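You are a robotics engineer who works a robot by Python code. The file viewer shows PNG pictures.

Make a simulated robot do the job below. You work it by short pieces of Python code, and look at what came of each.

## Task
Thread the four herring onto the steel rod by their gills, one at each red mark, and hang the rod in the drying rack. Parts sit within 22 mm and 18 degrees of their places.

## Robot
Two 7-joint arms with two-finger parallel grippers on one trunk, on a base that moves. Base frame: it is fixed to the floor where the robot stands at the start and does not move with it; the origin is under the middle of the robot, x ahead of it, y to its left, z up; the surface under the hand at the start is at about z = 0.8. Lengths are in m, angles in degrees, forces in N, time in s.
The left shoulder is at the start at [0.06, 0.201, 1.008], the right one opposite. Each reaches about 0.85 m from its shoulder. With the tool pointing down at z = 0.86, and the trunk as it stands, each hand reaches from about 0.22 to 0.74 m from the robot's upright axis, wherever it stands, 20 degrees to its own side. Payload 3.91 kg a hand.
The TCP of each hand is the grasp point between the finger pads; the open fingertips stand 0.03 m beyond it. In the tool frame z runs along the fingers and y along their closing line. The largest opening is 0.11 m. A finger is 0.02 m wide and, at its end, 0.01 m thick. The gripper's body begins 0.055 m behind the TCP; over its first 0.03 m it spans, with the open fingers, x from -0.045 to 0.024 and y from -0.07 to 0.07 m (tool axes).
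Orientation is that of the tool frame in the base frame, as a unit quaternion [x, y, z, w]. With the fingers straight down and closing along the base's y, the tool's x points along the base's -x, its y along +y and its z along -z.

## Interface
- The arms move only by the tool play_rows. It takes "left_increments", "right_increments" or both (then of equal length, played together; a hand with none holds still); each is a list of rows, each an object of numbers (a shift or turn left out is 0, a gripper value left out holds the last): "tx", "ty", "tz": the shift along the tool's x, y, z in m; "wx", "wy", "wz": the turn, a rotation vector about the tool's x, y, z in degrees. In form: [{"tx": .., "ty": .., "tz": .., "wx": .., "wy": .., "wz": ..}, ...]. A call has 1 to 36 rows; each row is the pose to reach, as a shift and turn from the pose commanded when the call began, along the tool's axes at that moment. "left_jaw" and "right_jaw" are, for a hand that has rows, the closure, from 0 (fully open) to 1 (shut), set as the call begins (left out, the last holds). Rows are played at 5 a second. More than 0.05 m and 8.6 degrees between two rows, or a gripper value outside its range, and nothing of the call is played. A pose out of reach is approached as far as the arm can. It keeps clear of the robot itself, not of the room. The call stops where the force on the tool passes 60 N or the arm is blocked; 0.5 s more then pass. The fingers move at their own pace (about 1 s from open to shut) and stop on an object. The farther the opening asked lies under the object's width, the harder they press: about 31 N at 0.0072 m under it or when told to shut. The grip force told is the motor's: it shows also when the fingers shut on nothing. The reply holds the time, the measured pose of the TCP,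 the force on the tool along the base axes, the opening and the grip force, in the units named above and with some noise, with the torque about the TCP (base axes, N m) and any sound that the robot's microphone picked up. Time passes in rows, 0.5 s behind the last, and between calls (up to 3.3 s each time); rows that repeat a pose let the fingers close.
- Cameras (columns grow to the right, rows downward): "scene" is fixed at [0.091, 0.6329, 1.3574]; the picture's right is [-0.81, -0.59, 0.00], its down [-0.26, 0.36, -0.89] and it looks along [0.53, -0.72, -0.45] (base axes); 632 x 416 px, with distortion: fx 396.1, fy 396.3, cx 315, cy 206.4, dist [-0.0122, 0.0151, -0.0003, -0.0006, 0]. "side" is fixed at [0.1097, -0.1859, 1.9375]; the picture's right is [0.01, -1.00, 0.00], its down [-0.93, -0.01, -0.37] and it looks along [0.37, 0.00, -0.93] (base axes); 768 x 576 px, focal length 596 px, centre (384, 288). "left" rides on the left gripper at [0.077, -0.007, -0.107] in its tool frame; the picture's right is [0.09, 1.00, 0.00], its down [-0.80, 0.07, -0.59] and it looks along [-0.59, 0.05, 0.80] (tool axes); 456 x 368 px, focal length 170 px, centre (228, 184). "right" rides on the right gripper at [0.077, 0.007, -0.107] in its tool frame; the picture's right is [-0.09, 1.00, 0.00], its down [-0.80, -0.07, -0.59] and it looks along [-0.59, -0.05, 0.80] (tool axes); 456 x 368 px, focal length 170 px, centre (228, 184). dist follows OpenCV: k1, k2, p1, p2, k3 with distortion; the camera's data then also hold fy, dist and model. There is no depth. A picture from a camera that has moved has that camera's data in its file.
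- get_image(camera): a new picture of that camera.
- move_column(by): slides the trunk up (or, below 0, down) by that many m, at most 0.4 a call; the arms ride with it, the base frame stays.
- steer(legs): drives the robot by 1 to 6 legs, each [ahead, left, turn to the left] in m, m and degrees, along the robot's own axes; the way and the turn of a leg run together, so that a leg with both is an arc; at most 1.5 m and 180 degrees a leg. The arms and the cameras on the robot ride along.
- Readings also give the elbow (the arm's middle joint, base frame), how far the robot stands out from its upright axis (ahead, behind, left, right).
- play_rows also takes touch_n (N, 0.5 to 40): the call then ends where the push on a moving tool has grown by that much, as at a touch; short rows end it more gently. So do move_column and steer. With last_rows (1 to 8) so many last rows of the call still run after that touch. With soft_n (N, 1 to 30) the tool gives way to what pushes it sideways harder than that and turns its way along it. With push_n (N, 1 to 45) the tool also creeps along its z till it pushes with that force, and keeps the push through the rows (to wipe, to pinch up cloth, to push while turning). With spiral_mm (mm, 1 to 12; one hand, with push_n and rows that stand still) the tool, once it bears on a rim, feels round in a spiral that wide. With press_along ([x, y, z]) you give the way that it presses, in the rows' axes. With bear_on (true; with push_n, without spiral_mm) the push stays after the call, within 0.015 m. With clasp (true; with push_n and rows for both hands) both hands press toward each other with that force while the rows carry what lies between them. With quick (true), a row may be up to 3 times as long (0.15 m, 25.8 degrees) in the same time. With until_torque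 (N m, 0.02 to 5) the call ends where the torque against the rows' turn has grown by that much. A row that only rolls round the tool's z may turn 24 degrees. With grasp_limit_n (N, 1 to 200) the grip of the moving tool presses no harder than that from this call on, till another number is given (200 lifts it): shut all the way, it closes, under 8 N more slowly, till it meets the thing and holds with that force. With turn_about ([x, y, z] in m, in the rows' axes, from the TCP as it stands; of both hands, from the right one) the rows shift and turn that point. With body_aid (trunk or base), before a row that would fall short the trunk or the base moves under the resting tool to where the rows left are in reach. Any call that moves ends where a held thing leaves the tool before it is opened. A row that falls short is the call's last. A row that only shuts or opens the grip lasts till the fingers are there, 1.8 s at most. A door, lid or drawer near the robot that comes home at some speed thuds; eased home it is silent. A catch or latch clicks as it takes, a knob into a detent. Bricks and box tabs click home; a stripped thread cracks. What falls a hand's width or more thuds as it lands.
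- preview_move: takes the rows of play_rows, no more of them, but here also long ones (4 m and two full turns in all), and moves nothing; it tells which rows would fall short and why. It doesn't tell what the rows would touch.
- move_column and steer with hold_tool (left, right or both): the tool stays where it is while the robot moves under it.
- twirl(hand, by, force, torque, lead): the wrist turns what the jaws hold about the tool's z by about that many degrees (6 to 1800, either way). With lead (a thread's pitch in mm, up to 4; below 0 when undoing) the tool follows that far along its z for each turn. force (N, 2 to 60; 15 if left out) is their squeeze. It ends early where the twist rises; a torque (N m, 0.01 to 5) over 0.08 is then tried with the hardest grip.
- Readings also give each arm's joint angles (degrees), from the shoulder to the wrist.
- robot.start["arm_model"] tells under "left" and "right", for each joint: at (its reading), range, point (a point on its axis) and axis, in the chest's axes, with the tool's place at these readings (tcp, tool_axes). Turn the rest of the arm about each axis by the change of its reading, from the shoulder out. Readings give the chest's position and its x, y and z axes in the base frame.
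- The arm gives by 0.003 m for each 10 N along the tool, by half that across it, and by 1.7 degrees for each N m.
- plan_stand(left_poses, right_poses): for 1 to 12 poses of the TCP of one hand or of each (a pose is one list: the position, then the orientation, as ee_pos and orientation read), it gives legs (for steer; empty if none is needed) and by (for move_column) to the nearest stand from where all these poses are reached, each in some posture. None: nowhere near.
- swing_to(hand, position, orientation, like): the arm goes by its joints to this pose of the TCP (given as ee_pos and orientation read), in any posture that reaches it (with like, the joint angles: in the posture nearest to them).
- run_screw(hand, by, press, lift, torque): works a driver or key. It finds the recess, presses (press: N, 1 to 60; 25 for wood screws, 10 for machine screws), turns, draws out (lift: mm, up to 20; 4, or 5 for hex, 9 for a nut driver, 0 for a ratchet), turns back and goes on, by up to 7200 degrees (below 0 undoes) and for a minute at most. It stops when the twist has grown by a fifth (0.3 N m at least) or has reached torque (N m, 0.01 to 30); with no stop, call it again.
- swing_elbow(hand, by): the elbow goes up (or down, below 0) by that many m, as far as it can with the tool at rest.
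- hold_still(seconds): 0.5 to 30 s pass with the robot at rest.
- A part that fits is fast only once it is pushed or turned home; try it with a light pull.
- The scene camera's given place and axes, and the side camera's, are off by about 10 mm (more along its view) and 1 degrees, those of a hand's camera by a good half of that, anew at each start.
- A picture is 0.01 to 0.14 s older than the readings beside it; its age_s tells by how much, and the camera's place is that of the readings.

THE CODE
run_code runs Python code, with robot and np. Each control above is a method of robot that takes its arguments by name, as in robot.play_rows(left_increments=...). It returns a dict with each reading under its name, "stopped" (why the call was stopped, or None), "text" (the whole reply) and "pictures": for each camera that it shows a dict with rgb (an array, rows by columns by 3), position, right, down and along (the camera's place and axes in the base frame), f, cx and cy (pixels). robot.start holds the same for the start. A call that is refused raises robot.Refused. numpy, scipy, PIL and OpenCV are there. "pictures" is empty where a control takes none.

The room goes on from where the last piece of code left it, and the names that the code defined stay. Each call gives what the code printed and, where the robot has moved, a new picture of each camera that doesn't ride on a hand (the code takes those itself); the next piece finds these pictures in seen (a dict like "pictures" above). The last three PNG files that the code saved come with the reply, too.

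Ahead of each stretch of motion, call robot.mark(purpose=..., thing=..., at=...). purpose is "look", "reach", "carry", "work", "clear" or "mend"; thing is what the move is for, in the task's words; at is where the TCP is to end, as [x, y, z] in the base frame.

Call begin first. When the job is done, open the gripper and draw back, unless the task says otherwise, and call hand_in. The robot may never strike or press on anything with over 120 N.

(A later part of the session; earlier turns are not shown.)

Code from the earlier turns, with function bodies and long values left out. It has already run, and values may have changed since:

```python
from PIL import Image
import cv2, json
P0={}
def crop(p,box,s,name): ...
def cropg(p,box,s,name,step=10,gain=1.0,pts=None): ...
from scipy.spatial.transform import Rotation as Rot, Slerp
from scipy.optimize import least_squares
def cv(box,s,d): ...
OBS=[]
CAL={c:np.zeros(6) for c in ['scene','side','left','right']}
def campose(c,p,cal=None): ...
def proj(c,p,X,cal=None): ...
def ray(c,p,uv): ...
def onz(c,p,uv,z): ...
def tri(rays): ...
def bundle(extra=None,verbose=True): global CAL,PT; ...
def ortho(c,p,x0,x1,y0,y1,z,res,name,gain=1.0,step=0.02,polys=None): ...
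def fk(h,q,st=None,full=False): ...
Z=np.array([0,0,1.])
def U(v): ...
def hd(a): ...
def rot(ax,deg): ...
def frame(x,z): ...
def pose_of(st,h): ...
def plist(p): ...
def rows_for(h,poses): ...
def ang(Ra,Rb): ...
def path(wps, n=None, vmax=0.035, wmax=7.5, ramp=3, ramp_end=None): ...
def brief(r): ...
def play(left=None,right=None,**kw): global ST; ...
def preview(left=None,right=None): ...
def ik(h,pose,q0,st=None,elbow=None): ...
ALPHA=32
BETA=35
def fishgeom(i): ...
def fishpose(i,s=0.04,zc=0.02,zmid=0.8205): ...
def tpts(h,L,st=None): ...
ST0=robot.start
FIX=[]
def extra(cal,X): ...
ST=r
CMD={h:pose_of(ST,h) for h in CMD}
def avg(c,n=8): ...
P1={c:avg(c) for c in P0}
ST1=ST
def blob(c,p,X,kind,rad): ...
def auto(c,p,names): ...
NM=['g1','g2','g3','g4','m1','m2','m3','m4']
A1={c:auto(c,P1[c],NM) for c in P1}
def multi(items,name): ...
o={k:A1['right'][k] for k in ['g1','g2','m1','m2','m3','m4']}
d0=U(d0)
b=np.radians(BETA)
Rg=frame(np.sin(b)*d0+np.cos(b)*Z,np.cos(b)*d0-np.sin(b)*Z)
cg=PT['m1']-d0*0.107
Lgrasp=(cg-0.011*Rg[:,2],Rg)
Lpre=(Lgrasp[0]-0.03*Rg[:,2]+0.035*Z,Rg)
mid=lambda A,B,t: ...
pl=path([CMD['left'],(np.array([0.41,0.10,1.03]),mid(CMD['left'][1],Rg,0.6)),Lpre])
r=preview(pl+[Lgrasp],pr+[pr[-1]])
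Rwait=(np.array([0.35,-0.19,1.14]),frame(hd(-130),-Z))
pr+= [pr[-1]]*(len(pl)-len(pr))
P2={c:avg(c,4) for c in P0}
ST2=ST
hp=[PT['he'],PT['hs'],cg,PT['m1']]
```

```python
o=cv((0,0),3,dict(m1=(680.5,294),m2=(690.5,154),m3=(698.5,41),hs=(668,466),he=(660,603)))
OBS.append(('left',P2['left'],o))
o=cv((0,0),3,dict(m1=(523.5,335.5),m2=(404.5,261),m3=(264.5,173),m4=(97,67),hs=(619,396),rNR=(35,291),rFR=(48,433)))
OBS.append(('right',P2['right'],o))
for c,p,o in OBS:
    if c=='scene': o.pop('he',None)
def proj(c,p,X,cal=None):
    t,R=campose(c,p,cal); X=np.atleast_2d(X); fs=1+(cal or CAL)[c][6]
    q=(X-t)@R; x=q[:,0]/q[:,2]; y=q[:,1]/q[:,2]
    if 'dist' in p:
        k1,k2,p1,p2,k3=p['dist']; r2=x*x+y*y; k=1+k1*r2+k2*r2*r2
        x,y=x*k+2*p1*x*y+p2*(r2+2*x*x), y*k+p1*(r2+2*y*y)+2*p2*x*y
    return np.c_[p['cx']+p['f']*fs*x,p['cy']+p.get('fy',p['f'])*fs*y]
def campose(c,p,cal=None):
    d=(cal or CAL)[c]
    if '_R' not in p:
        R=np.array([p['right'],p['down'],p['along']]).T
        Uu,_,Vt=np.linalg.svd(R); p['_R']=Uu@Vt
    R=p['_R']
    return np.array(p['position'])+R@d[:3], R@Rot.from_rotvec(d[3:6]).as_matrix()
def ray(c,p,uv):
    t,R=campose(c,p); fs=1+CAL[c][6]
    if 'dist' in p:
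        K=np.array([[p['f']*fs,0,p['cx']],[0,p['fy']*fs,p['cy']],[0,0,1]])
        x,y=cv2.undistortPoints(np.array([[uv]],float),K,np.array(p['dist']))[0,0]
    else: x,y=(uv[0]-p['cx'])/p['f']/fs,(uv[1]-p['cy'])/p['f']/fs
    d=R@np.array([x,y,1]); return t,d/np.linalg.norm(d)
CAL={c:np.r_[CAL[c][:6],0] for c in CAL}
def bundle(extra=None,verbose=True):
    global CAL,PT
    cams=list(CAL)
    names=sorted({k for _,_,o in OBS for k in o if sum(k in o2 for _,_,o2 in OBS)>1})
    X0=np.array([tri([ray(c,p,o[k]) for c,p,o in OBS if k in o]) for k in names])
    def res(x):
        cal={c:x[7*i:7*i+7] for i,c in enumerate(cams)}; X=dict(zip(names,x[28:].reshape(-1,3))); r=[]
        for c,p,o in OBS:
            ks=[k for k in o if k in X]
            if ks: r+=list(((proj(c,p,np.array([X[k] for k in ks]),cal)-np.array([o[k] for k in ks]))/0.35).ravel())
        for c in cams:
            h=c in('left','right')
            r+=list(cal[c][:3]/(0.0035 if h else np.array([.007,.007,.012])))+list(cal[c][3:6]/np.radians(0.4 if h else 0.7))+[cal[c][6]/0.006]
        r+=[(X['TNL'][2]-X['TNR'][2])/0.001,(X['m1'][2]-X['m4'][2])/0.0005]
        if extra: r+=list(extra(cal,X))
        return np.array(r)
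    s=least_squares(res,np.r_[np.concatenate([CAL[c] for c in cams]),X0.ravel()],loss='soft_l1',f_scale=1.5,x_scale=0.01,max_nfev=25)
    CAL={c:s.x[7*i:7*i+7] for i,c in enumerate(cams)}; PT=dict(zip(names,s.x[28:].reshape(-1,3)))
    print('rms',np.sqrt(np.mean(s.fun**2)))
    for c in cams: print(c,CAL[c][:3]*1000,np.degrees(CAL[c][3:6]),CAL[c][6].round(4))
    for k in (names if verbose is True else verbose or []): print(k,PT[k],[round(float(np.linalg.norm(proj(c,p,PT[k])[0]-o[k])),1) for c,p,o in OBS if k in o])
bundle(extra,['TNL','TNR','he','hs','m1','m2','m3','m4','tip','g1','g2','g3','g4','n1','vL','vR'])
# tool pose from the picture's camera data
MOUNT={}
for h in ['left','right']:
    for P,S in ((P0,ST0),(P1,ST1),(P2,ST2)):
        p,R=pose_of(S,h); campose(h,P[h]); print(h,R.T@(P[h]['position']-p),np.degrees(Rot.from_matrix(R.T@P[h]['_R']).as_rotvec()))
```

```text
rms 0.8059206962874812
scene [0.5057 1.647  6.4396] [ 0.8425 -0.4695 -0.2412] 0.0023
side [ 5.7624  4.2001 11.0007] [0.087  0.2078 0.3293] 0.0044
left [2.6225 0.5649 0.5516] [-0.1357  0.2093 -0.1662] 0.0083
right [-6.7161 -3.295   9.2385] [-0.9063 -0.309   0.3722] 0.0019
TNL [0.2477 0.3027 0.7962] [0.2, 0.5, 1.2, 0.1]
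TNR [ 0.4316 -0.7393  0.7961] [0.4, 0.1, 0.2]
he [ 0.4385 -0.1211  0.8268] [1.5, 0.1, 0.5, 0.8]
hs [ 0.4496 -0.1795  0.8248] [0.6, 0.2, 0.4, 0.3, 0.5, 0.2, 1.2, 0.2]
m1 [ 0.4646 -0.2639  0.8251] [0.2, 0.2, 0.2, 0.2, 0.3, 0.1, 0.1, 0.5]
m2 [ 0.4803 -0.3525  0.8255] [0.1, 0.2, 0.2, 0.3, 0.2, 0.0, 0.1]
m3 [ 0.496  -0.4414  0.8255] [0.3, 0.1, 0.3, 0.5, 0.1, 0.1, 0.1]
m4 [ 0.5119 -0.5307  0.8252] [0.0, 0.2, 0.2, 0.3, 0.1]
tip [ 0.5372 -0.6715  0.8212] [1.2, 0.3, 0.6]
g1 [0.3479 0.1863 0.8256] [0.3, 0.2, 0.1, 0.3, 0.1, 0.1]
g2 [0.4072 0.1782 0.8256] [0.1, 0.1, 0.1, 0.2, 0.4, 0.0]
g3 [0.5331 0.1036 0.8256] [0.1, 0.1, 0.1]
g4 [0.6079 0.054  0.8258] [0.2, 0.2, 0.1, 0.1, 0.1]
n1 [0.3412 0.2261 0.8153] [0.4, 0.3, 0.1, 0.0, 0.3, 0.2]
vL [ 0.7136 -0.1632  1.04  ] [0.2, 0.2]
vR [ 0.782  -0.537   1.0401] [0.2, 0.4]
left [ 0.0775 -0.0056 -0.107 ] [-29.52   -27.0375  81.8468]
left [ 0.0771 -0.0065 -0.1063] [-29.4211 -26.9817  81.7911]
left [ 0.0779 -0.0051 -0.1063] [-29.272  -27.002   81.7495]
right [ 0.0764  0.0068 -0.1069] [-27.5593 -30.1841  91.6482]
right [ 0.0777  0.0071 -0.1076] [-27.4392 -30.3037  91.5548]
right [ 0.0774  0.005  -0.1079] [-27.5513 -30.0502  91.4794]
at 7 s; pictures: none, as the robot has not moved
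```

```python
def mount(h):
    t=np.radians(36.4); Rz=rot(Z,-5 if h=='left' else 5)
    R=Rz@np.array([[0,1,0],[-np.cos(t),0,-np.sin(t)],[-np.sin(t),0,np.cos(t)]]).T
    return Rz@np.array([0.0775,0,-0.107]),R
def tcp_from(h,p):
    campose(h,p); mt,mR=mount(h); R=p['_R']@mR.T; return p['position']-R@mt,R
def now(h): return tcp_from(h,dict(robot.get_image(camera=h)['pictures'][h]))
for h in ['left','right']:
    for P,S in ((P0,ST0),(P1,ST1),(P2,ST2)):
        a=tcp_from(h,P[h]); b_=pose_of(S,h); print(h,(a[0]-b_[0])*1000,np.degrees(Rot.from_matrix(b_[1].T@a[1]).as_rotvec()))
    CMD[h]=now(h)
d0=PT['m4']-PT['hs']; d0[2]=0; d0=U(d0); b=np.radians(BETA)
Rg=frame(np.sin(b)*d0+np.cos(b)*Z,np.cos(b)*d0-np.sin(b)*Z)
cg=PT['m1']-d0*0.108
Lgrasp=(cg-0.010*Rg[:,2],Rg)
robot.mark(purpose='reach',thing='steel rod',at=list(map(float,Lgrasp[0])))
r=play(path([CMD['left'],Lgrasp],vmax=0.012,ramp=1),touch_n=10)
if r['stopped'] is None:
    r=play([CMD['left']],left_jaw=1.0)
P3={c:avg(c,3) for c in ['left','right']}
print(r['left_contact_force'])
cropg(P3['left'],(100,0,356,260),4,'a.png',step=20,pts=proj('left',P3['left'],np.array([PT['he'],PT['hs'],cg,PT['m1']])))
cropg(P3['right'],(150,80,330,220),6,'b.png',step=20)
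```

```text
left [0.0017 1.2616 0.2639] [-0.0143 -0.1608 -0.026 ]
left [ 0.1013  0.3227 -0.5623] [ 0.0382 -0.0694 -0.0868]
left [-1.331  -1.2462  0.1292] [ 0.1611  0.0039 -0.107 ]
right [ 0.8874 -0.2845  0.0235] [ 0.0061 -0.0572  0.2025]
right [-0.3055 -0.2849  0.6497] [ 0.1758 -0.0572  0.1635]
right [ 1.1659 -1.3452  0.8647] [-0.014   0.0177  0.0058]
t 9.4 stopped None
left [ 0.4429 -0.1492  0.8307] err mm [-1.4268  0.3399 -0.1216] deg [-0.04 -0.17 -0.01] F [0.2, 0.3, 1.0] T [-0.02, 0.01, -0.01] open 0.0443 0.0 q [-29.0, 74.2, 20.6, 82.7, 56.1, 14.1, 64.2] elbow [0.3031, 0.2312, 1.1492]
right [ 0.3468 -0.1884  1.1419] err mm [-0.9659  1.2452 -0.9647] deg [ 0.   -0.02  0.01] F [-0.7, -0.1, 0.2] T [0.01, -0.01, -0.03] open 0.1099 0.1 q [-12.8, -16.1, -9.8, 98.8, -23.3, 97.5, -34.3] elbow [0.0528, -0.2689, 1.3075]
["left joints allow a turn about the tool's z of: [340.0, -120.0]"] [-0.0064, 0.0587, 1.0079]
t 10.4 stopped None
left [ 0.4431 -0.1491  0.8308] err mm [-1.2268  0.4399 -0.0216] deg [-0.31 -0.01  0.17] F [0.5, -0.4, 1.0] T [0.11, 0.02, -0.01] open 0.0142 31.0 q [-28.7, 74.3, 20.8, 82.7, 56.2, 14.3, 64.0] elbow [0.3043, 0.2299, 1.1459]
right [ 0.3467 -0.1885  1.1419] err mm [-1.0659  1.1452 -0.9647] deg [ 0.   -0.02  0.01] F [0.5, 0.8, -1.1] T [0.0, -0.02, 0.01] open 0.1099 0.1 q [-12.8, -16.1, -9.8, 98.8, -23.3, 97.5, -34.3] elbow [0.0528, -0.2689, 1.3075]
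['left_mean force: [-0.14, -0.29, -0.11]', 'right_mean force: [-0.05, 0.02, 0.04]', "left joints allow a turn about the tool's z of: [340.0, -120.0]"] [-0.0065, 0.0586, 1.0079]
[0.5, -0.4, 1.0]
at 10 s; pictures: scene, side, a.png, b.png
```

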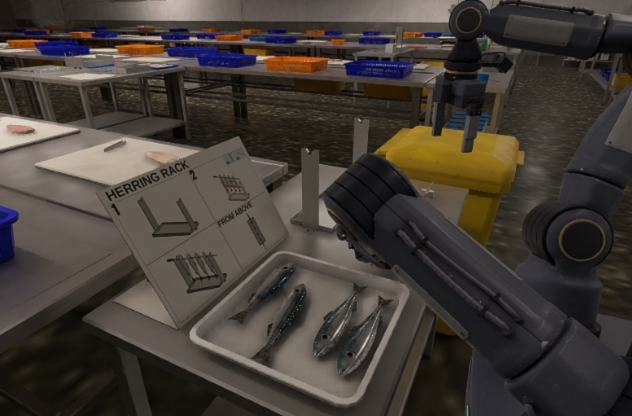

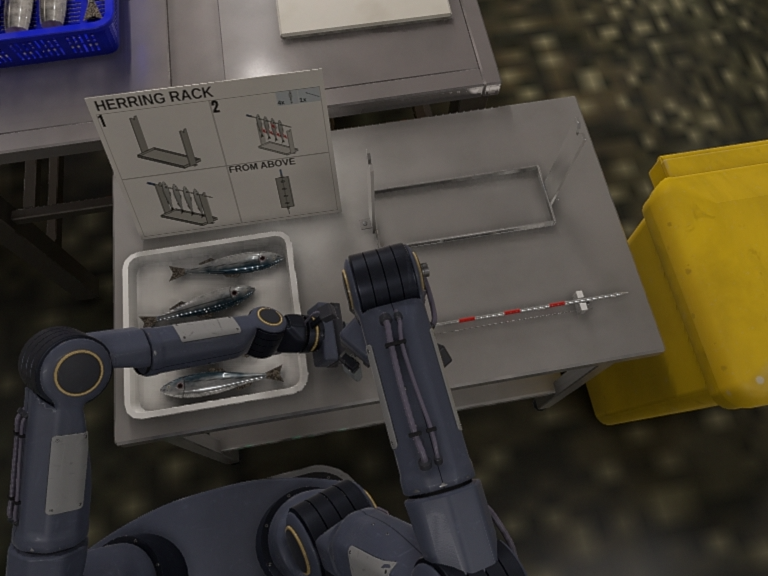

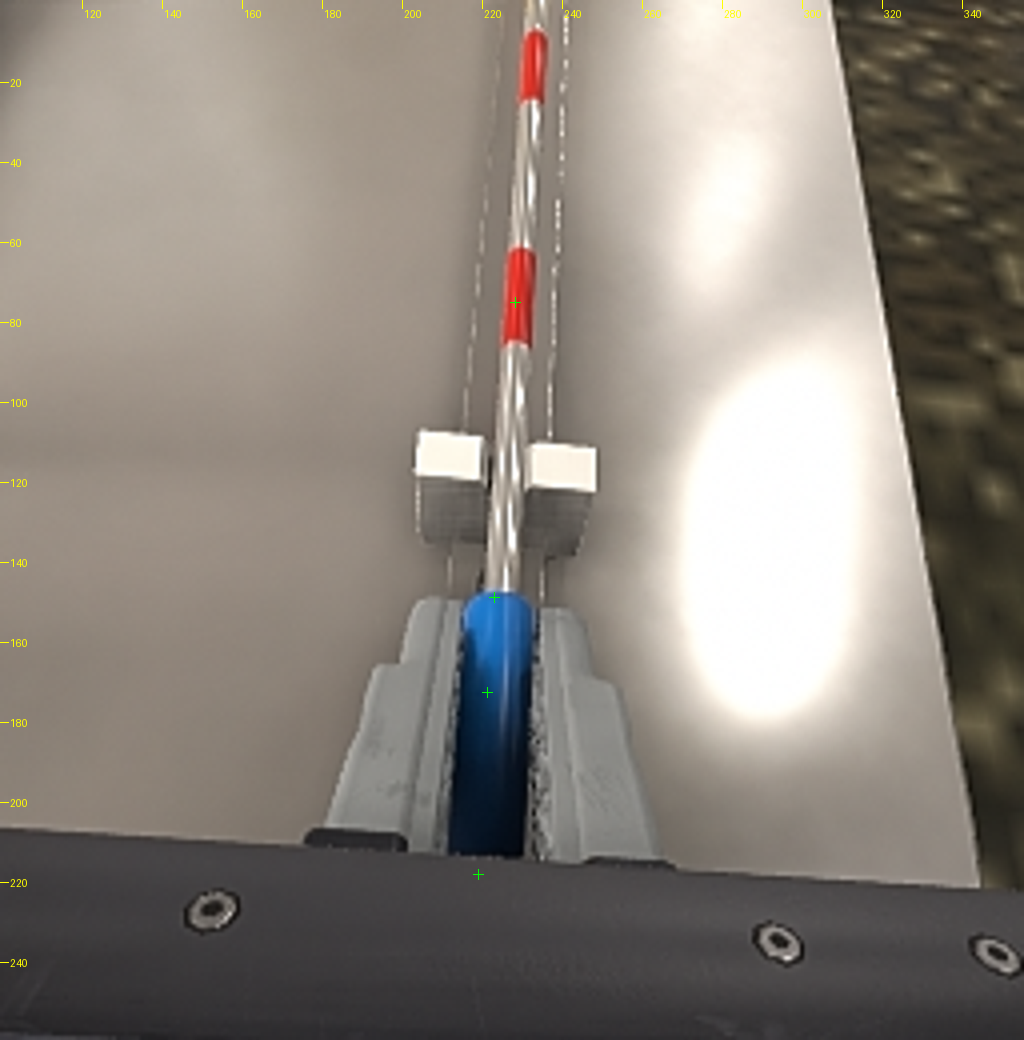

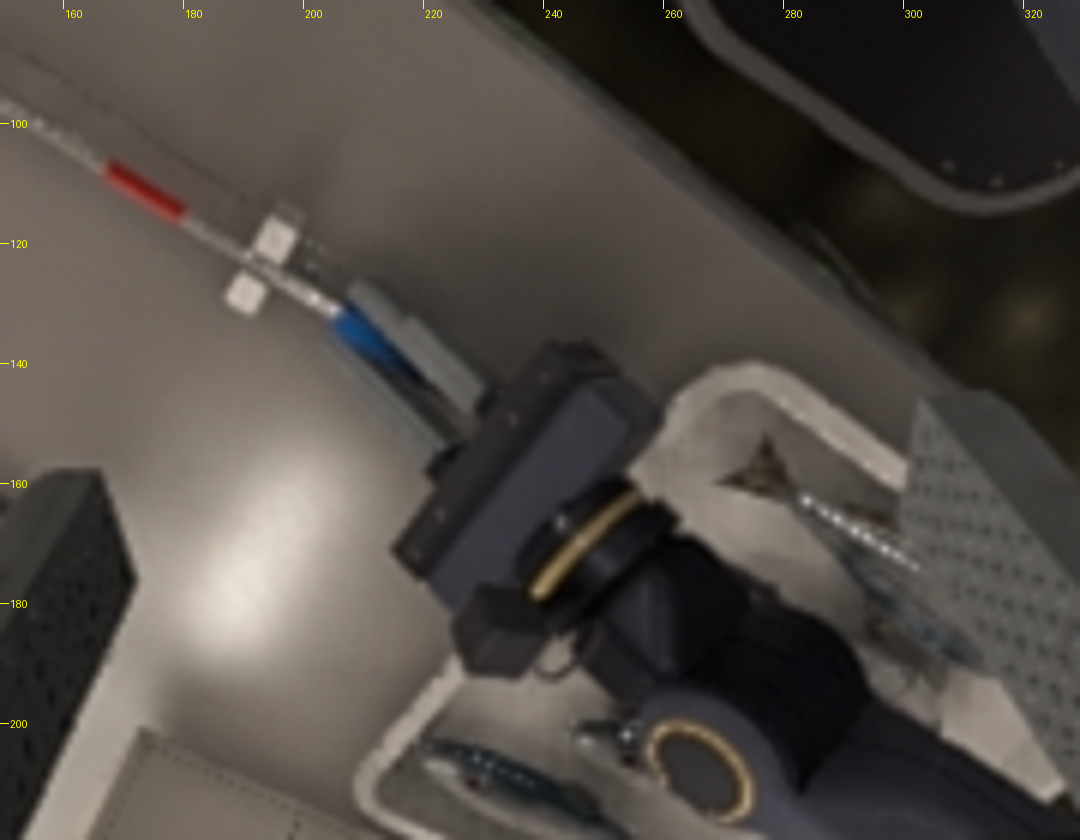

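```python
ZC=np.array([0,0,0.010])
def lpose(c,roll,yaw,pitch=0):
    R=rot(Z,yaw)@rot(d0,roll)@Rg
    d=rot(Z,yaw)@d0; R=rot(np.cross(d,Z),pitch)@R
    return (np.array(c)-R@ZC,R)
sg=1 if (rot(d0,90)@Rg)[0,2]>0 else -1
YAW=-np.degrees(np.arctan2(d0[0],-d0[1]))
Chold=np.array([0.51,0.43,1.27])
Lw=[CMD['left'],(CMD['left'][0]+0.045*Z,CMD['left'][1]),lpose([0.50,0.0,1.03],sg*65,-4),lpose(Chold,sg*90,YAW,1.0)]
ZMID=0.8145
def thrR(u): a=np.radians(ALPHA); up=U(Z-u*(u@Z)); return frame(np.cos(a)*up-np.sin(a)*u,np.sin(a)*up+np.cos(a)*u)
u=np.array([0,1.,0]); Rt=thrR(u); T=Chold-0.522*u
thr=[(T+u*k-0.04*Z-0.02*Rt[:,2],Rt) for k in (-0.05,0.2,0.415)]
def carry_wps(i,g,end):
    R0=g[1]
    if i in (3,4):
        Rm=rot([1,0,0],25)@frame(hd(180),-Z)
        return [g,(g[0]+0.06*Z,R0),(np.array([0.46,-0.10,0.97]),Rm),(np.array([0.50,-0.17,1.12]),mid(Rm,end[1],0.65)),end]
    return [g,(g[0]+0.06*Z,R0),(np.array([0.46,-0.09,1.03]),mid(R0,end[1],0.5)),end]
for i in (3,4,2,1):
    g=fishpose(i,zmid=ZMID)
    seq=[CMD['right']]*3+[(np.array([0.38,-0.03,0.96]),mid(CMD['right'][1],g[1],0.6)),(g[0]+0.06*Z,g[1])]+carry_wps(i,g,thr[0])+thr[1:]
    print(i); preview((Lw[1:]+[Lw[-1]]*30)[:len(seq)],seq)
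preview(Lw[1:]+[lpose([0.62,0.1,1.28],sg*90,-5),lpose([0.69,-0.11,1.1],sg*90,0),lpose([0.69,-0.11,1.02],sg*90,0)])
```

```text
3
every row is in reach
4
every row is in reach
2
every row is in reach
1
every row is in reach
every row is in reach
at 10 s; pictures: scene, side
```

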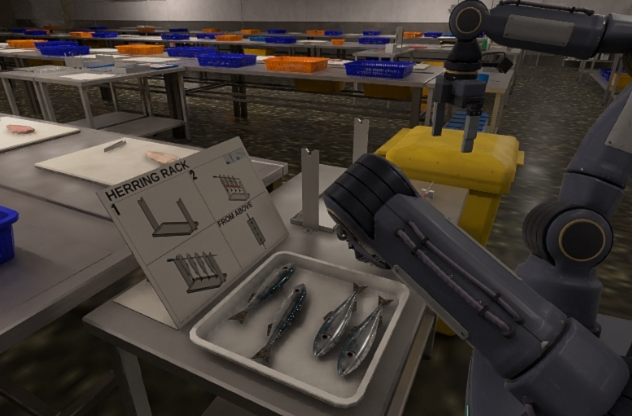

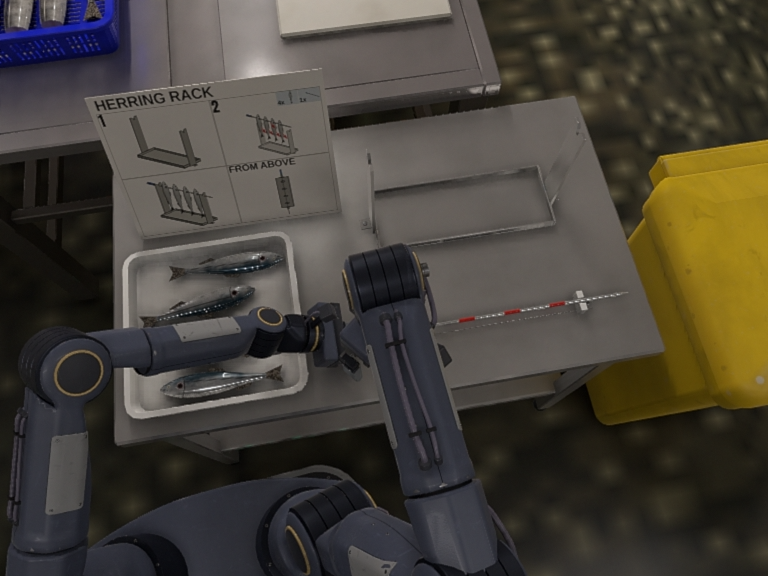

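```python
pl=path(Lw,vmax=0.035,ramp=4); print(len(pl))
robot.mark(purpose='carry',thing='steel rod',at=list(map(float,pl[-1][0])))
play(pl)
P4={c:avg(c,4) for c in P0}
def rodpts(pose,L=(0.108,0.198,0.288,0.378,0.523)):
    p,R=pose; return np.array([p+R@(ZC+l*np.array([np.sin(b),0,np.cos(b)])) for l in L])
RP=rodpts(pose_of(ST,'left')); print(RP)
cropg(P4['left'],(0,0,456,260),3,'a.png',step=20,pts=proj('left',P4['left'],RP))
cropg(P4['side'],(0,100,400,260),3.6,'b.png',step=20,gain=1.5,pts=proj('side',P4['side'],RP))
```

```text
29
t 17.3 stopped None
left [0.5063 0.4423 1.265 ] err mm [ 2.0358  4.1097 -4.857 ] deg [-0.43  0.23 -0.28] F [-0.3, -0.8, -0.5] T [0.26, 0.02, -0.01] open 0.0142 31.4 q [47.0, 49.5, 84.6, 54.7, 7.5, 67.0, 23.7] elbow [0.1036, 0.556, 1.1535]
right [ 0.3467 -0.1875  1.1428] err mm [-1.0659  2.1452 -0.0647] deg [ 0.   -0.02  0.01] F [0.2, -0.1, -0.3] T [-0.02, -0.03, 0.03] open 0.1099 0.1 q [-12.8, -16.1, -9.8, 98.8, -23.3, 97.5, -34.4] elbow [0.0478, -0.2706, 1.3065]
["left joints allow a turn about the tool's z of: [220.0, -160.0]"] [-0.0068, 0.0596, 1.0076]
[[ 0.5115  0.3261  1.2679]
 [ 0.511   0.2361  1.2701]
 [ 0.5106  0.1462  1.2724]
 [ 0.5102  0.0562  1.2746]
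 [ 0.5094 -0.0887  1.2782]]
at 17 s; pictures: scene, side, a.png, b.png
```

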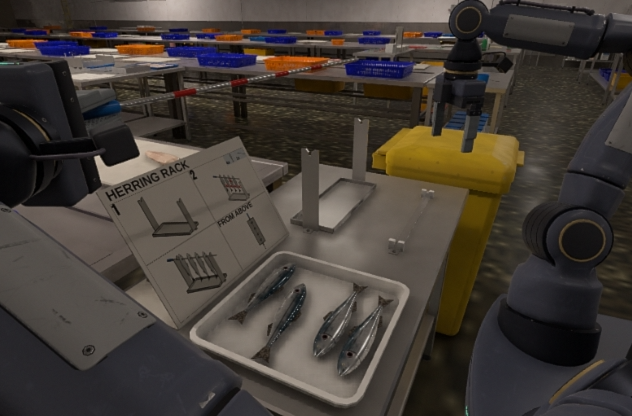

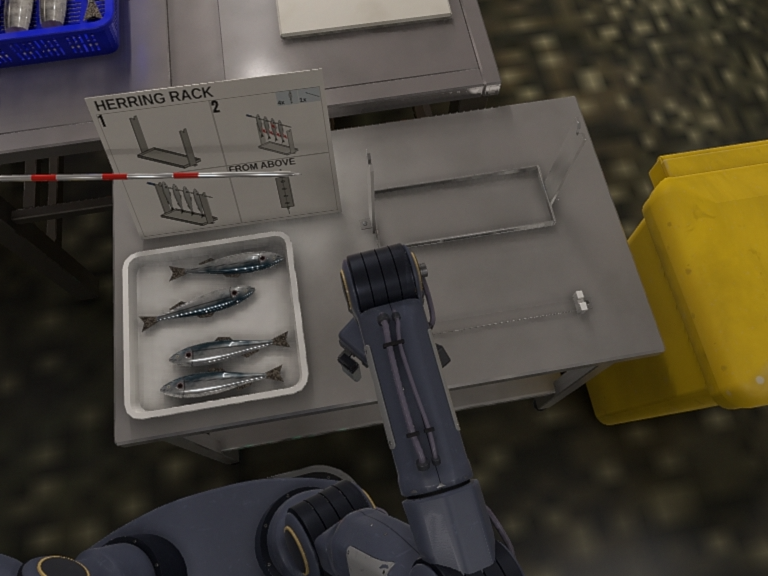

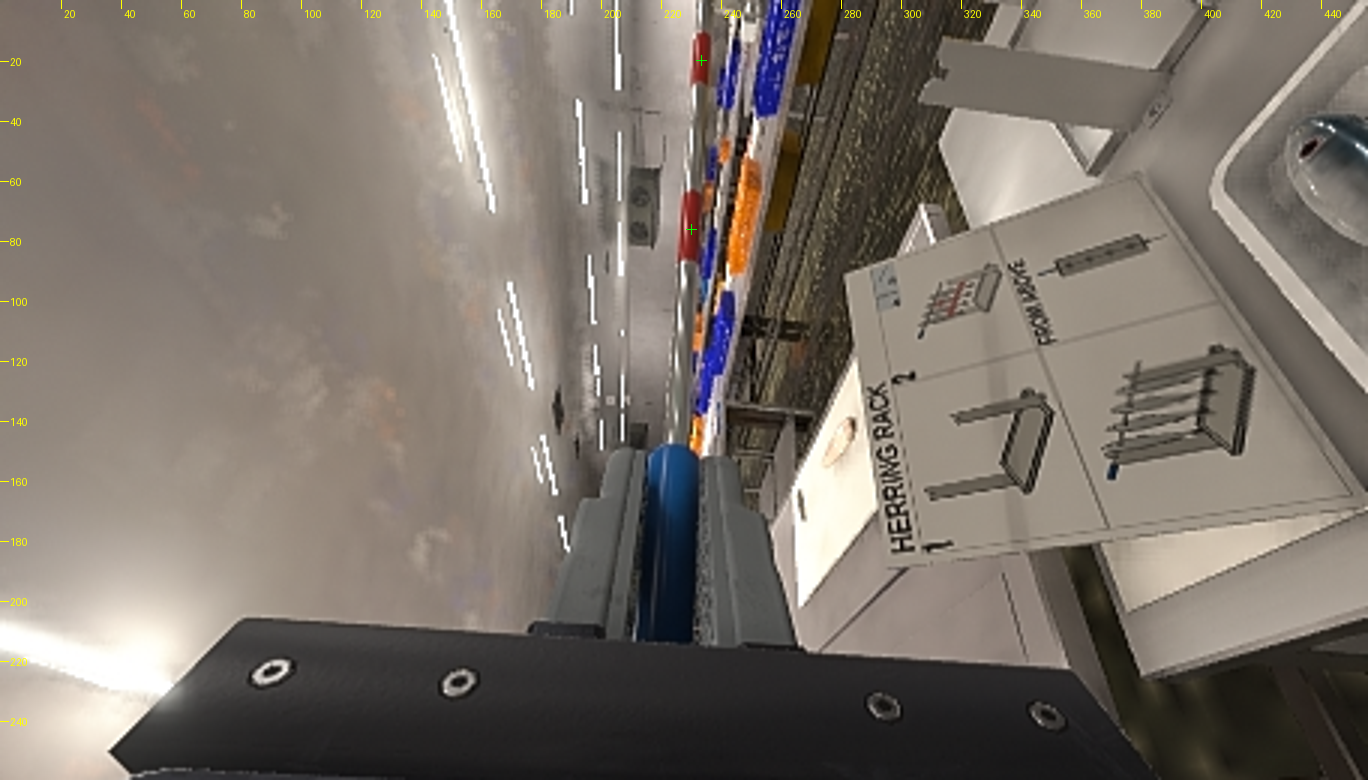

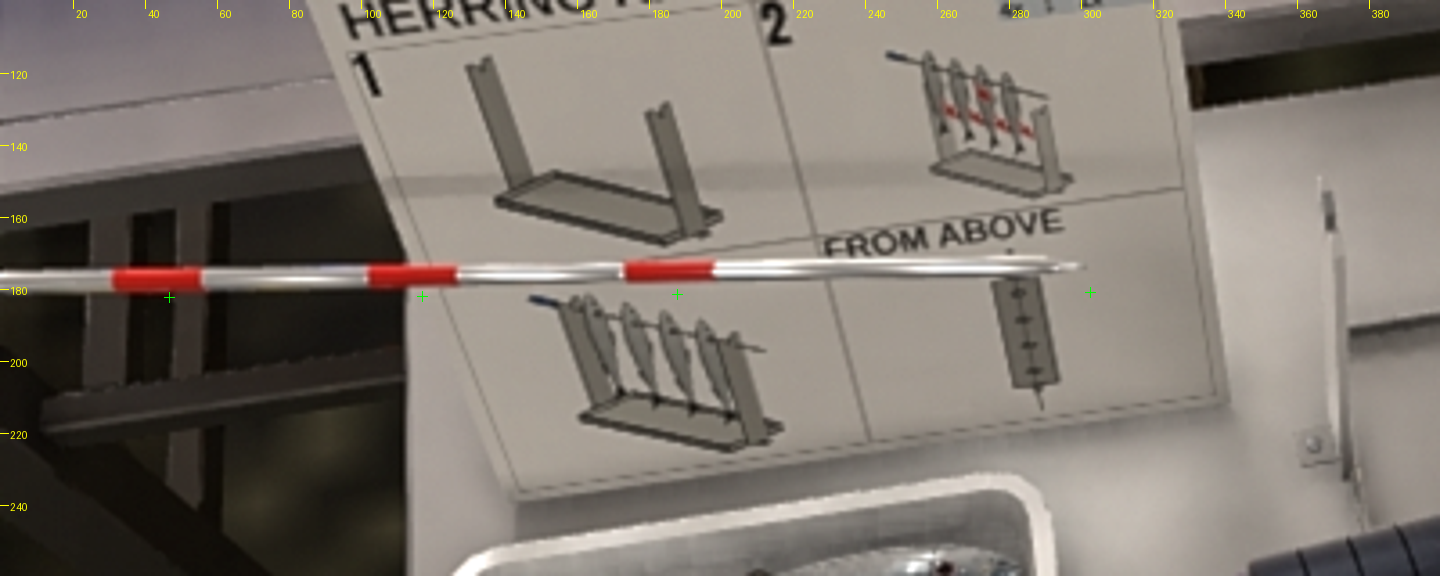

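```python
def hand_spheres(pose,fish=None):
    p,R=pose
    L=[([0,y,z],0.013) for y in(-0.035,0.035) for z in (0.02,0,-0.02,-0.04)]+[([0,y,-0.08],0.036) for y in (-0.045,0,0.045)]+[([-0.025,0,-0.085],0.025),([0.082,0,-0.117],0.022),([0.05,0,-0.125],0.012),([0,0,-0.13],0.045),([0,0,-0.205],0.062)]
    S=[(p+R@np.array(c),r) for c,r in L]
    if fish is not None:
        a=np.radians(ALPHA); h=np.array([np.cos(a),0,np.sin(a)])
        S+=[(p+R@(np.array([0,0,0.02])+k*h),0.02) for k in np.arange(-0.14,0.07,0.02)]
    return S
def segd(P,A,B):
    t=np.clip((P-A)@(B-A)/((B-A)@(B-A)),0,1); return np.linalg.norm(P-A-t*(B-A))
def obstacles(rod,hung):
    O={'rod':(rod[0],rod[-1],0.003),'postL':(np.array([0.70,-0.165,0.8]),np.array([0.70,-0.165,1.02]),0.027),'postR':(np.array([0.77,-0.54,0.8]),np.array([0.77,-0.54,1.02]),0.027)}
    for k in np.linspace(0,1,5): O['sheet%.2f'%k]=(np.array([0.66+.14*k,0.31+.025*k,0.8+.265*k]),np.array([0.73+.14*k,-0.105+.025*k,0.8+.265*k]),0.01)
    for i in range(hung): O['fish%d'%i]=(rod[i]+0.02*Z,rod[i]-0.17*Z,0.023)
    return O
def clear(h,poses,O,fish=None,show=False):
    q=np.array(ST[h+'_joint angles']); best={k:(9,0) for k in O}
    for n,ps in enumerate(poses):
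        q,e=ik(h,ps,q); pts=fk(h,q,None,True)[2]
        S=hand_spheres(ps,fish)+[(pts[3]+(pts[5]-pts[3])*t,0.07 if t==0 else 0.05) for t in np.linspace(0,.9,7)]
        if show: print(n,ps[0],q.round(0),round(e,1))
        for k,(A,B,r) in O.items():
            d=min(segd(c,A,B)-r-rr for c,rr in S)
            if d<best[k][0]: best[k]=(round(float(d),3),n)
    print({k:v for k,v in best.items() if v[0]<0.1})
for k,i in (('r2',1),('r3',2),('r4',3)):
    uv=blob('side',P4['side'],RP[i]+[0.008,0,0],'red',0.024); print(k,uv)
multi([(P4['scene'],(70,40,360,130),5,dict(gain=1.6,pts=proj('scene',P4['scene'],RP))),(P4['scene'],(290,45,360,80),14,dict(gain=1.6,step=5)),(P4['side'],(275,160,310,190),14,dict(gain=1.6,step=5))],'a.png')
g=fishpose(3,zmid=ZMID)
pr=path([CMD['right'],(np.array([0.39,-0.02,0.97]),mid(CMD['right'][1],g[1],0.6)),(g[0]+0.055*Z,g[1])])
print(len(pr),g[0]); clear('right',pr+[g],obstacles(RP,0))
```

```text
r2 [ 43.3848 177.3469]
r3 [113.5917 176.1623]
r4 [185.371  175.0127]
[(0, 0), (0, 454), (984, 454)]
17 [0.5166 0.1515 0.8315]
{'rod': (0.087, 4)}
at 17 s; pictures: a.png
```

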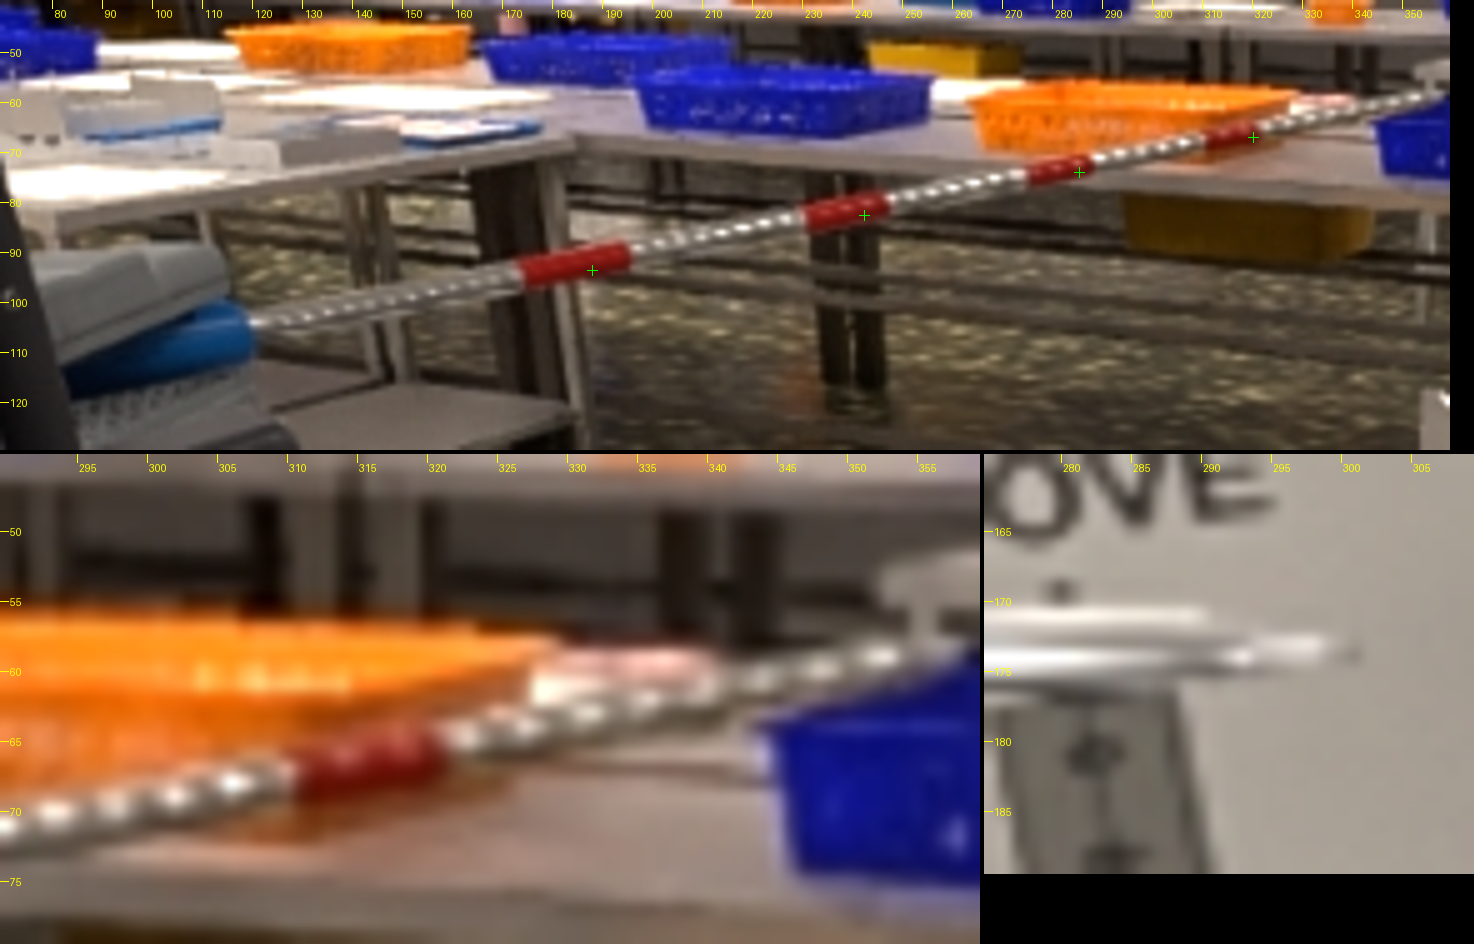

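```python
OBS.append(('side',P4['side'],dict(r2=(43.4,177.35),r3=(113.6,176.16),r4=(185.4,175.0))))
OBS.append(('scene',P4['scene'],cv((70,40),5,dict(r1=(575,265),r2=(846,211),r3=(1060,170),r4=(1231,137)))))
OBS.append(('left',P4['left'],cv((0,0),3,dict(r1=(689,225),r2=(700.5,57),g4=(1307,148)))))
OBS.append(('left',P3['left'],cv((100,0),4,dict(m1=(518.5,297),m2=(532.5,65)))))
CMD['right']=now('right')
pr=path([CMD['right'],(np.array([0.39,-0.02,0.97]),mid(CMD['right'][1],g[1],0.6)),(g[0]+0.055*Z,g[1])])
robot.mark(purpose='reach',thing='first herring',at=list(map(float,g[0])))
play(right=pr,right_jaw=0.38)
P5={c:avg(c,4) for c in ['right']}
K=['g1','g2','g3','g4','n2','n3','n4','t1a','t1b','t2a','t2b']
cropg(P5['right'],(0,0,456,260),3.3,'a.png',step=20,pts=proj('right',P5['right'],np.array([PT[k] for k in K])))
cropg(P5['right'],(120,60,320,230),7,'b.png',step=20)
```

```text
t 21.7 stopped None
left [0.5062 0.4429 1.2657] err mm [ 1.9358  4.7097 -4.157 ] deg [-0.36 -0.01 -0.36] F [0.0, 0.9, -2.5] T [0.31, 0.01, 0.04] open 0.0142 31.0 q [47.4, 49.4, 84.8, 55.3, 7.7, 66.6, 23.5] elbow [0.0987, 0.559, 1.1505]
right [0.5137 0.1489 0.8831] err mm [-2.9366 -2.5617 -3.361 ] deg [ 0.06  0.47 -0.  ] F [0.1, -0.2, 0.2] T [0.02, 0.01, 0.0] open 0.0687 0.2 q [-28.4, 60.6, 2.4, 71.0, -46.7, 82.7, -43.4] elbow [0.3315, 0.0182, 1.2097]
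["right joints allow a turn about the tool's z of: [270.0, -130.0]"] [-0.0061, 0.063, 1.0081]
at 22 s; pictures: scene, side, a.png, b.png
```

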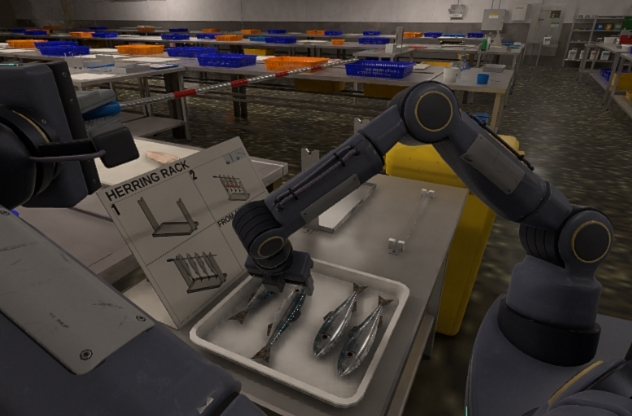

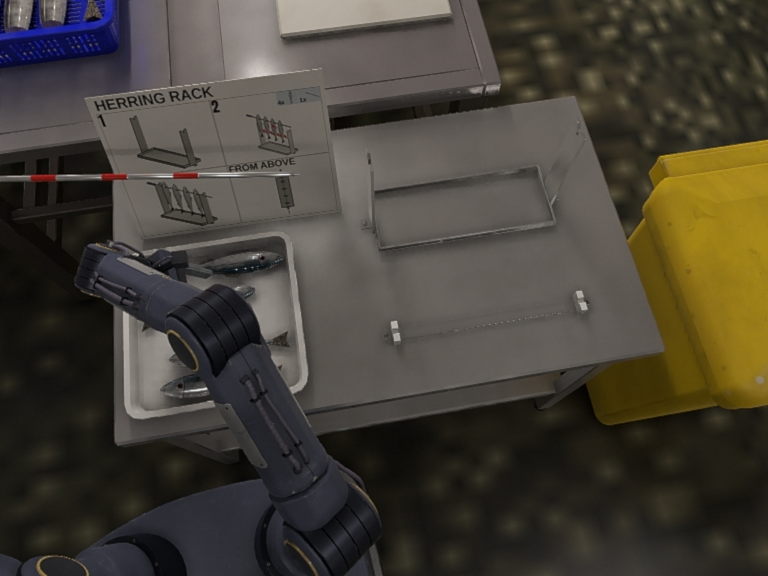

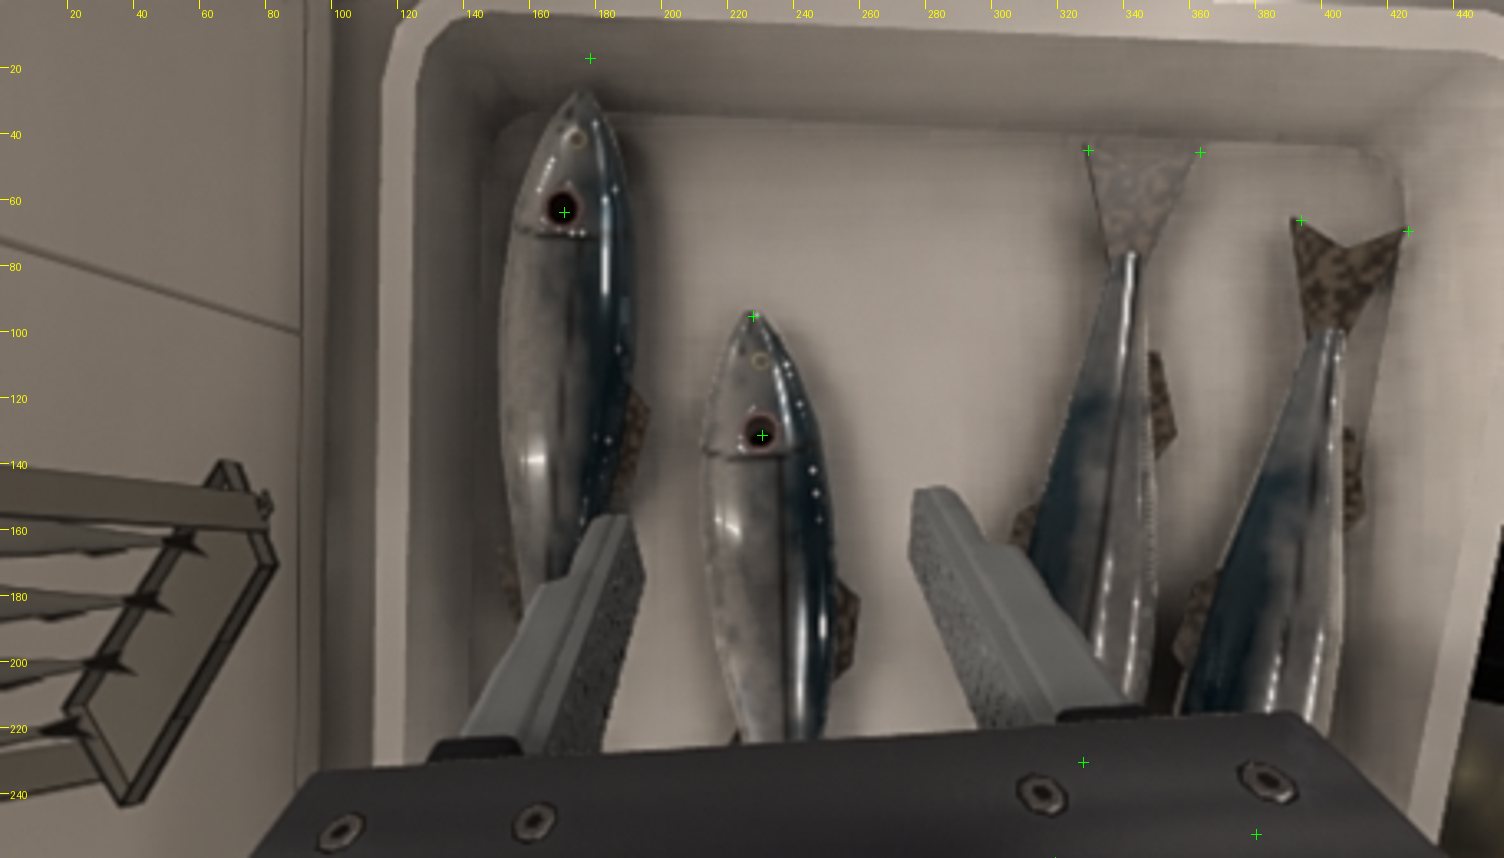

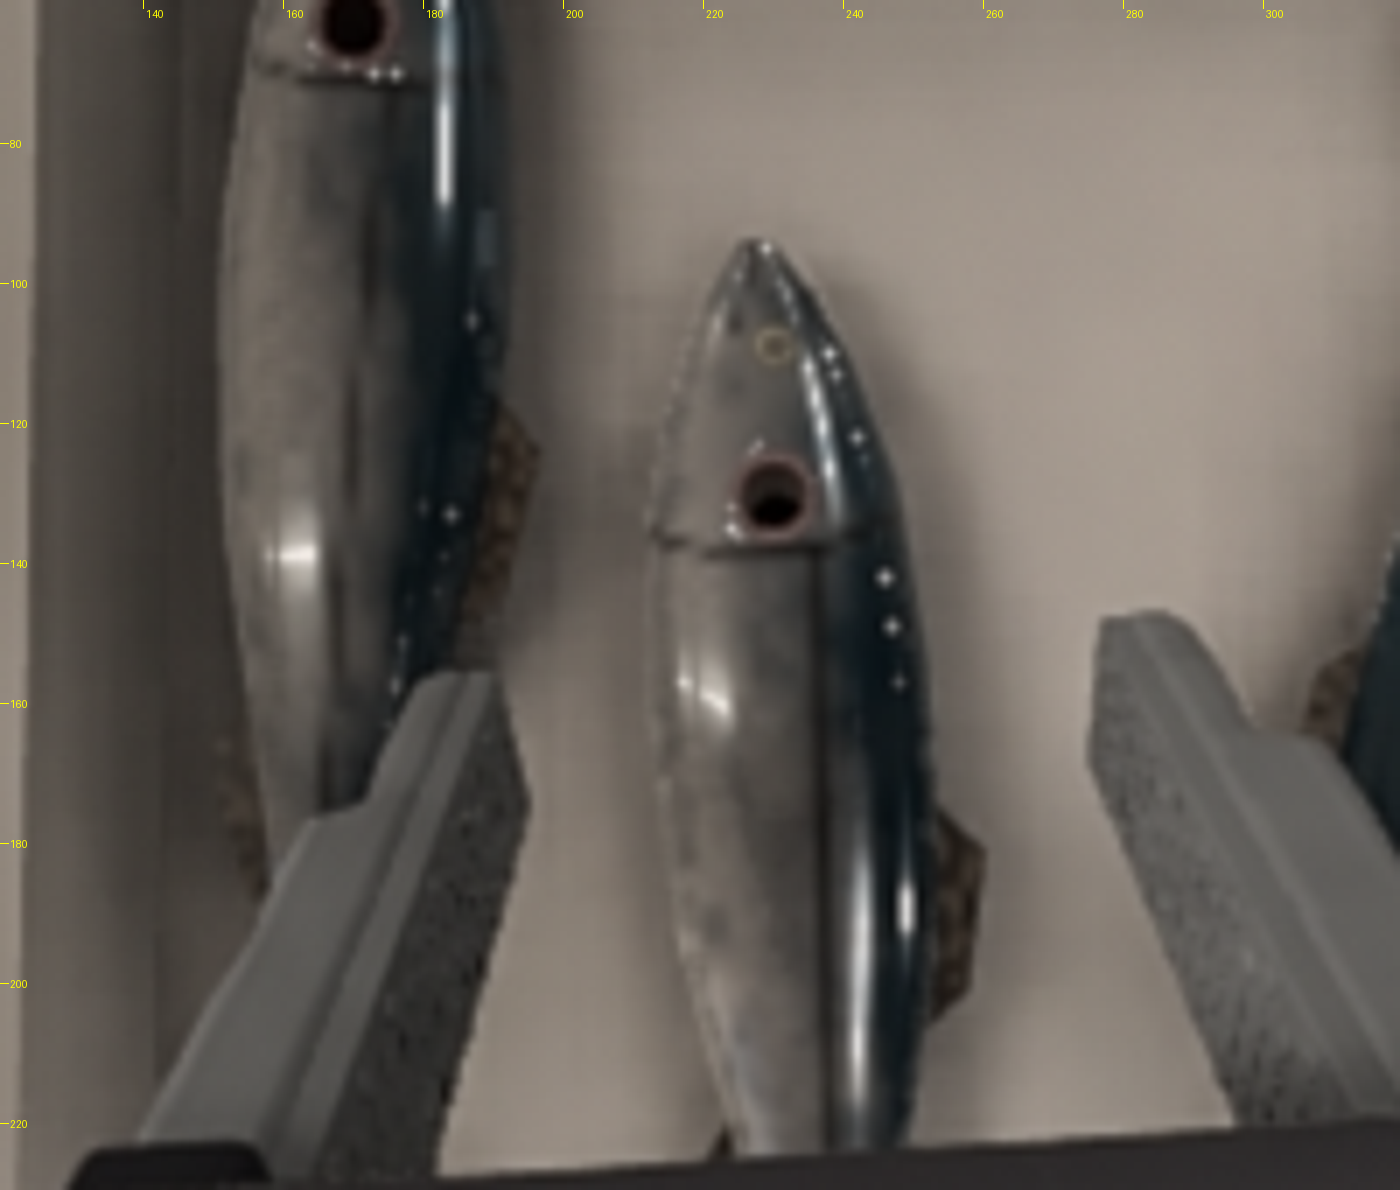

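```python
for c,p,o in OBS: o.pop('n4',None)
o=cv((0,0),3.3,dict(g4=(562,208),t1a=(1405,229),t1b=(1290,215)));o.update(cv((120,60),7,dict(g3=(774,495),n3=(757,240))))
OBS.append(('right',P5['right'],o))
RPm=rodpts((np.array([0.5062,0.4426,1.2653]),pose_of(ST,'left')[1]))
def extra(cal,X):
    r=[]
    for c,p,P,uv,s in FIX: r+=list((proj(c,p,P,cal)[0]-uv)/s)
    r+=[(X['g1'][2]-X['g4'][2])/0.001,(X['g2'][2]-X['g3'][2])/0.001]
    for a in 'rm':
        r+=list((X[a+'1']-2*X[a+'2']+X[a+'3'])/0.0005)+list((X[a+'2']-2*X[a+'3']+X[a+'4'])/0.0005)
    r+=[(X['r1'][2]-RPm[0,2])/0.001]
    return r
bundle(extra,['TNL','TNR','m1','m4','r1','r2','r3','r4','g1','g2','g3','g4','n1','n2','n3','vL','vR'])
print(RPm)
polys=[]
for i in (3,4):
    g_,h_=fishgeom(i); w=np.cross(Z,h_)
    polys+=[[g_+0.045*h_,g_-0.19*h_]]+[[g_-s*h_+0.03*w,g_-s*h_-0.03*w] for s in (0,0.04)]
ortho('right',P5['right'],0.46,0.66,0.0,0.24,0.8145,0.0002,'a.png',gain=1.5,step=0.01,polys=polys)
```

```text
rms 0.9019659911889297
scene [ 1.2362 -0.4535  7.2173] [ 0.6403 -0.547  -0.2025] 0.0012
side [ 3.5424  9.0659 19.7784] [0.3072 0.2897 0.3577] 0.0
left [0.742  1.7598 7.7349] [ 0.0442  0.3443 -0.0611] -0.0009
right [-6.7298 -2.6811 11.2323] [-0.7405 -0.2977  0.4197] 0.004
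TNL [0.2486 0.3032 0.7943] [0.4, 0.6, 1.2, 0.2]
TNR [ 0.4318 -0.7381  0.7939] [0.4, 0.1, 0.4]
m1 [ 0.4648 -0.2629  0.8229] [0.4, 0.4, 0.1, 0.4, 0.5, 0.3, 0.4, 0.3, 0.6]
m4 [ 0.5122 -0.53    0.8229] [0.0, 0.3, 0.4, 0.2, 0.3]
r1 [0.513  0.3284 1.2692] [0.2, 0.1]
r2 [0.5139 0.2386 1.2708] [0.3, 0.1, 0.5]
r3 [0.5151 0.149  1.2724] [0.6, 0.3]
r4 [0.5164 0.0593 1.2738] [0.2, 0.3]
g1 [0.3487 0.1861 0.8242] [0.2, 0.1, 0.2, 0.1, 0.1, 0.2]
g2 [0.4079 0.1779 0.8241] [0.1, 0.1, 0.2, 0.1, 0.5, 0.1]
g3 [0.5332 0.1035 0.8242] [0.2, 0.2, 0.2, 0.2]
g4 [0.6081 0.0539 0.8244] [0.2, 0.2, 0.2, 0.2, 0.1, 0.2, 0.1]
n1 [0.3419 0.2258 0.8138] [0.4, 0.3, 0.3, 0.1, 0.4, 0.2]
n2 [0.3995 0.217  0.813 ] [0.2, 0.1, 0.4, 0.3, 0.3, 0.1]
n3 [0.5459 0.0654 0.8138] [0.1, 0.2, 0.3, 0.1]
vL [ 0.7131 -0.1626  1.0383] [0.3, 0.5]
vR [ 0.7823 -0.5366  1.0371] [0.1, 0.3]
[[ 0.5112  0.3264  1.2681]
 [ 0.5106  0.2364  1.2702]
 [ 0.5101  0.1465  1.2723]
 [ 0.5095  0.0565  1.2745]
 [ 0.5086 -0.0885  1.2779]]
at 22 s; pictures: a.png
```

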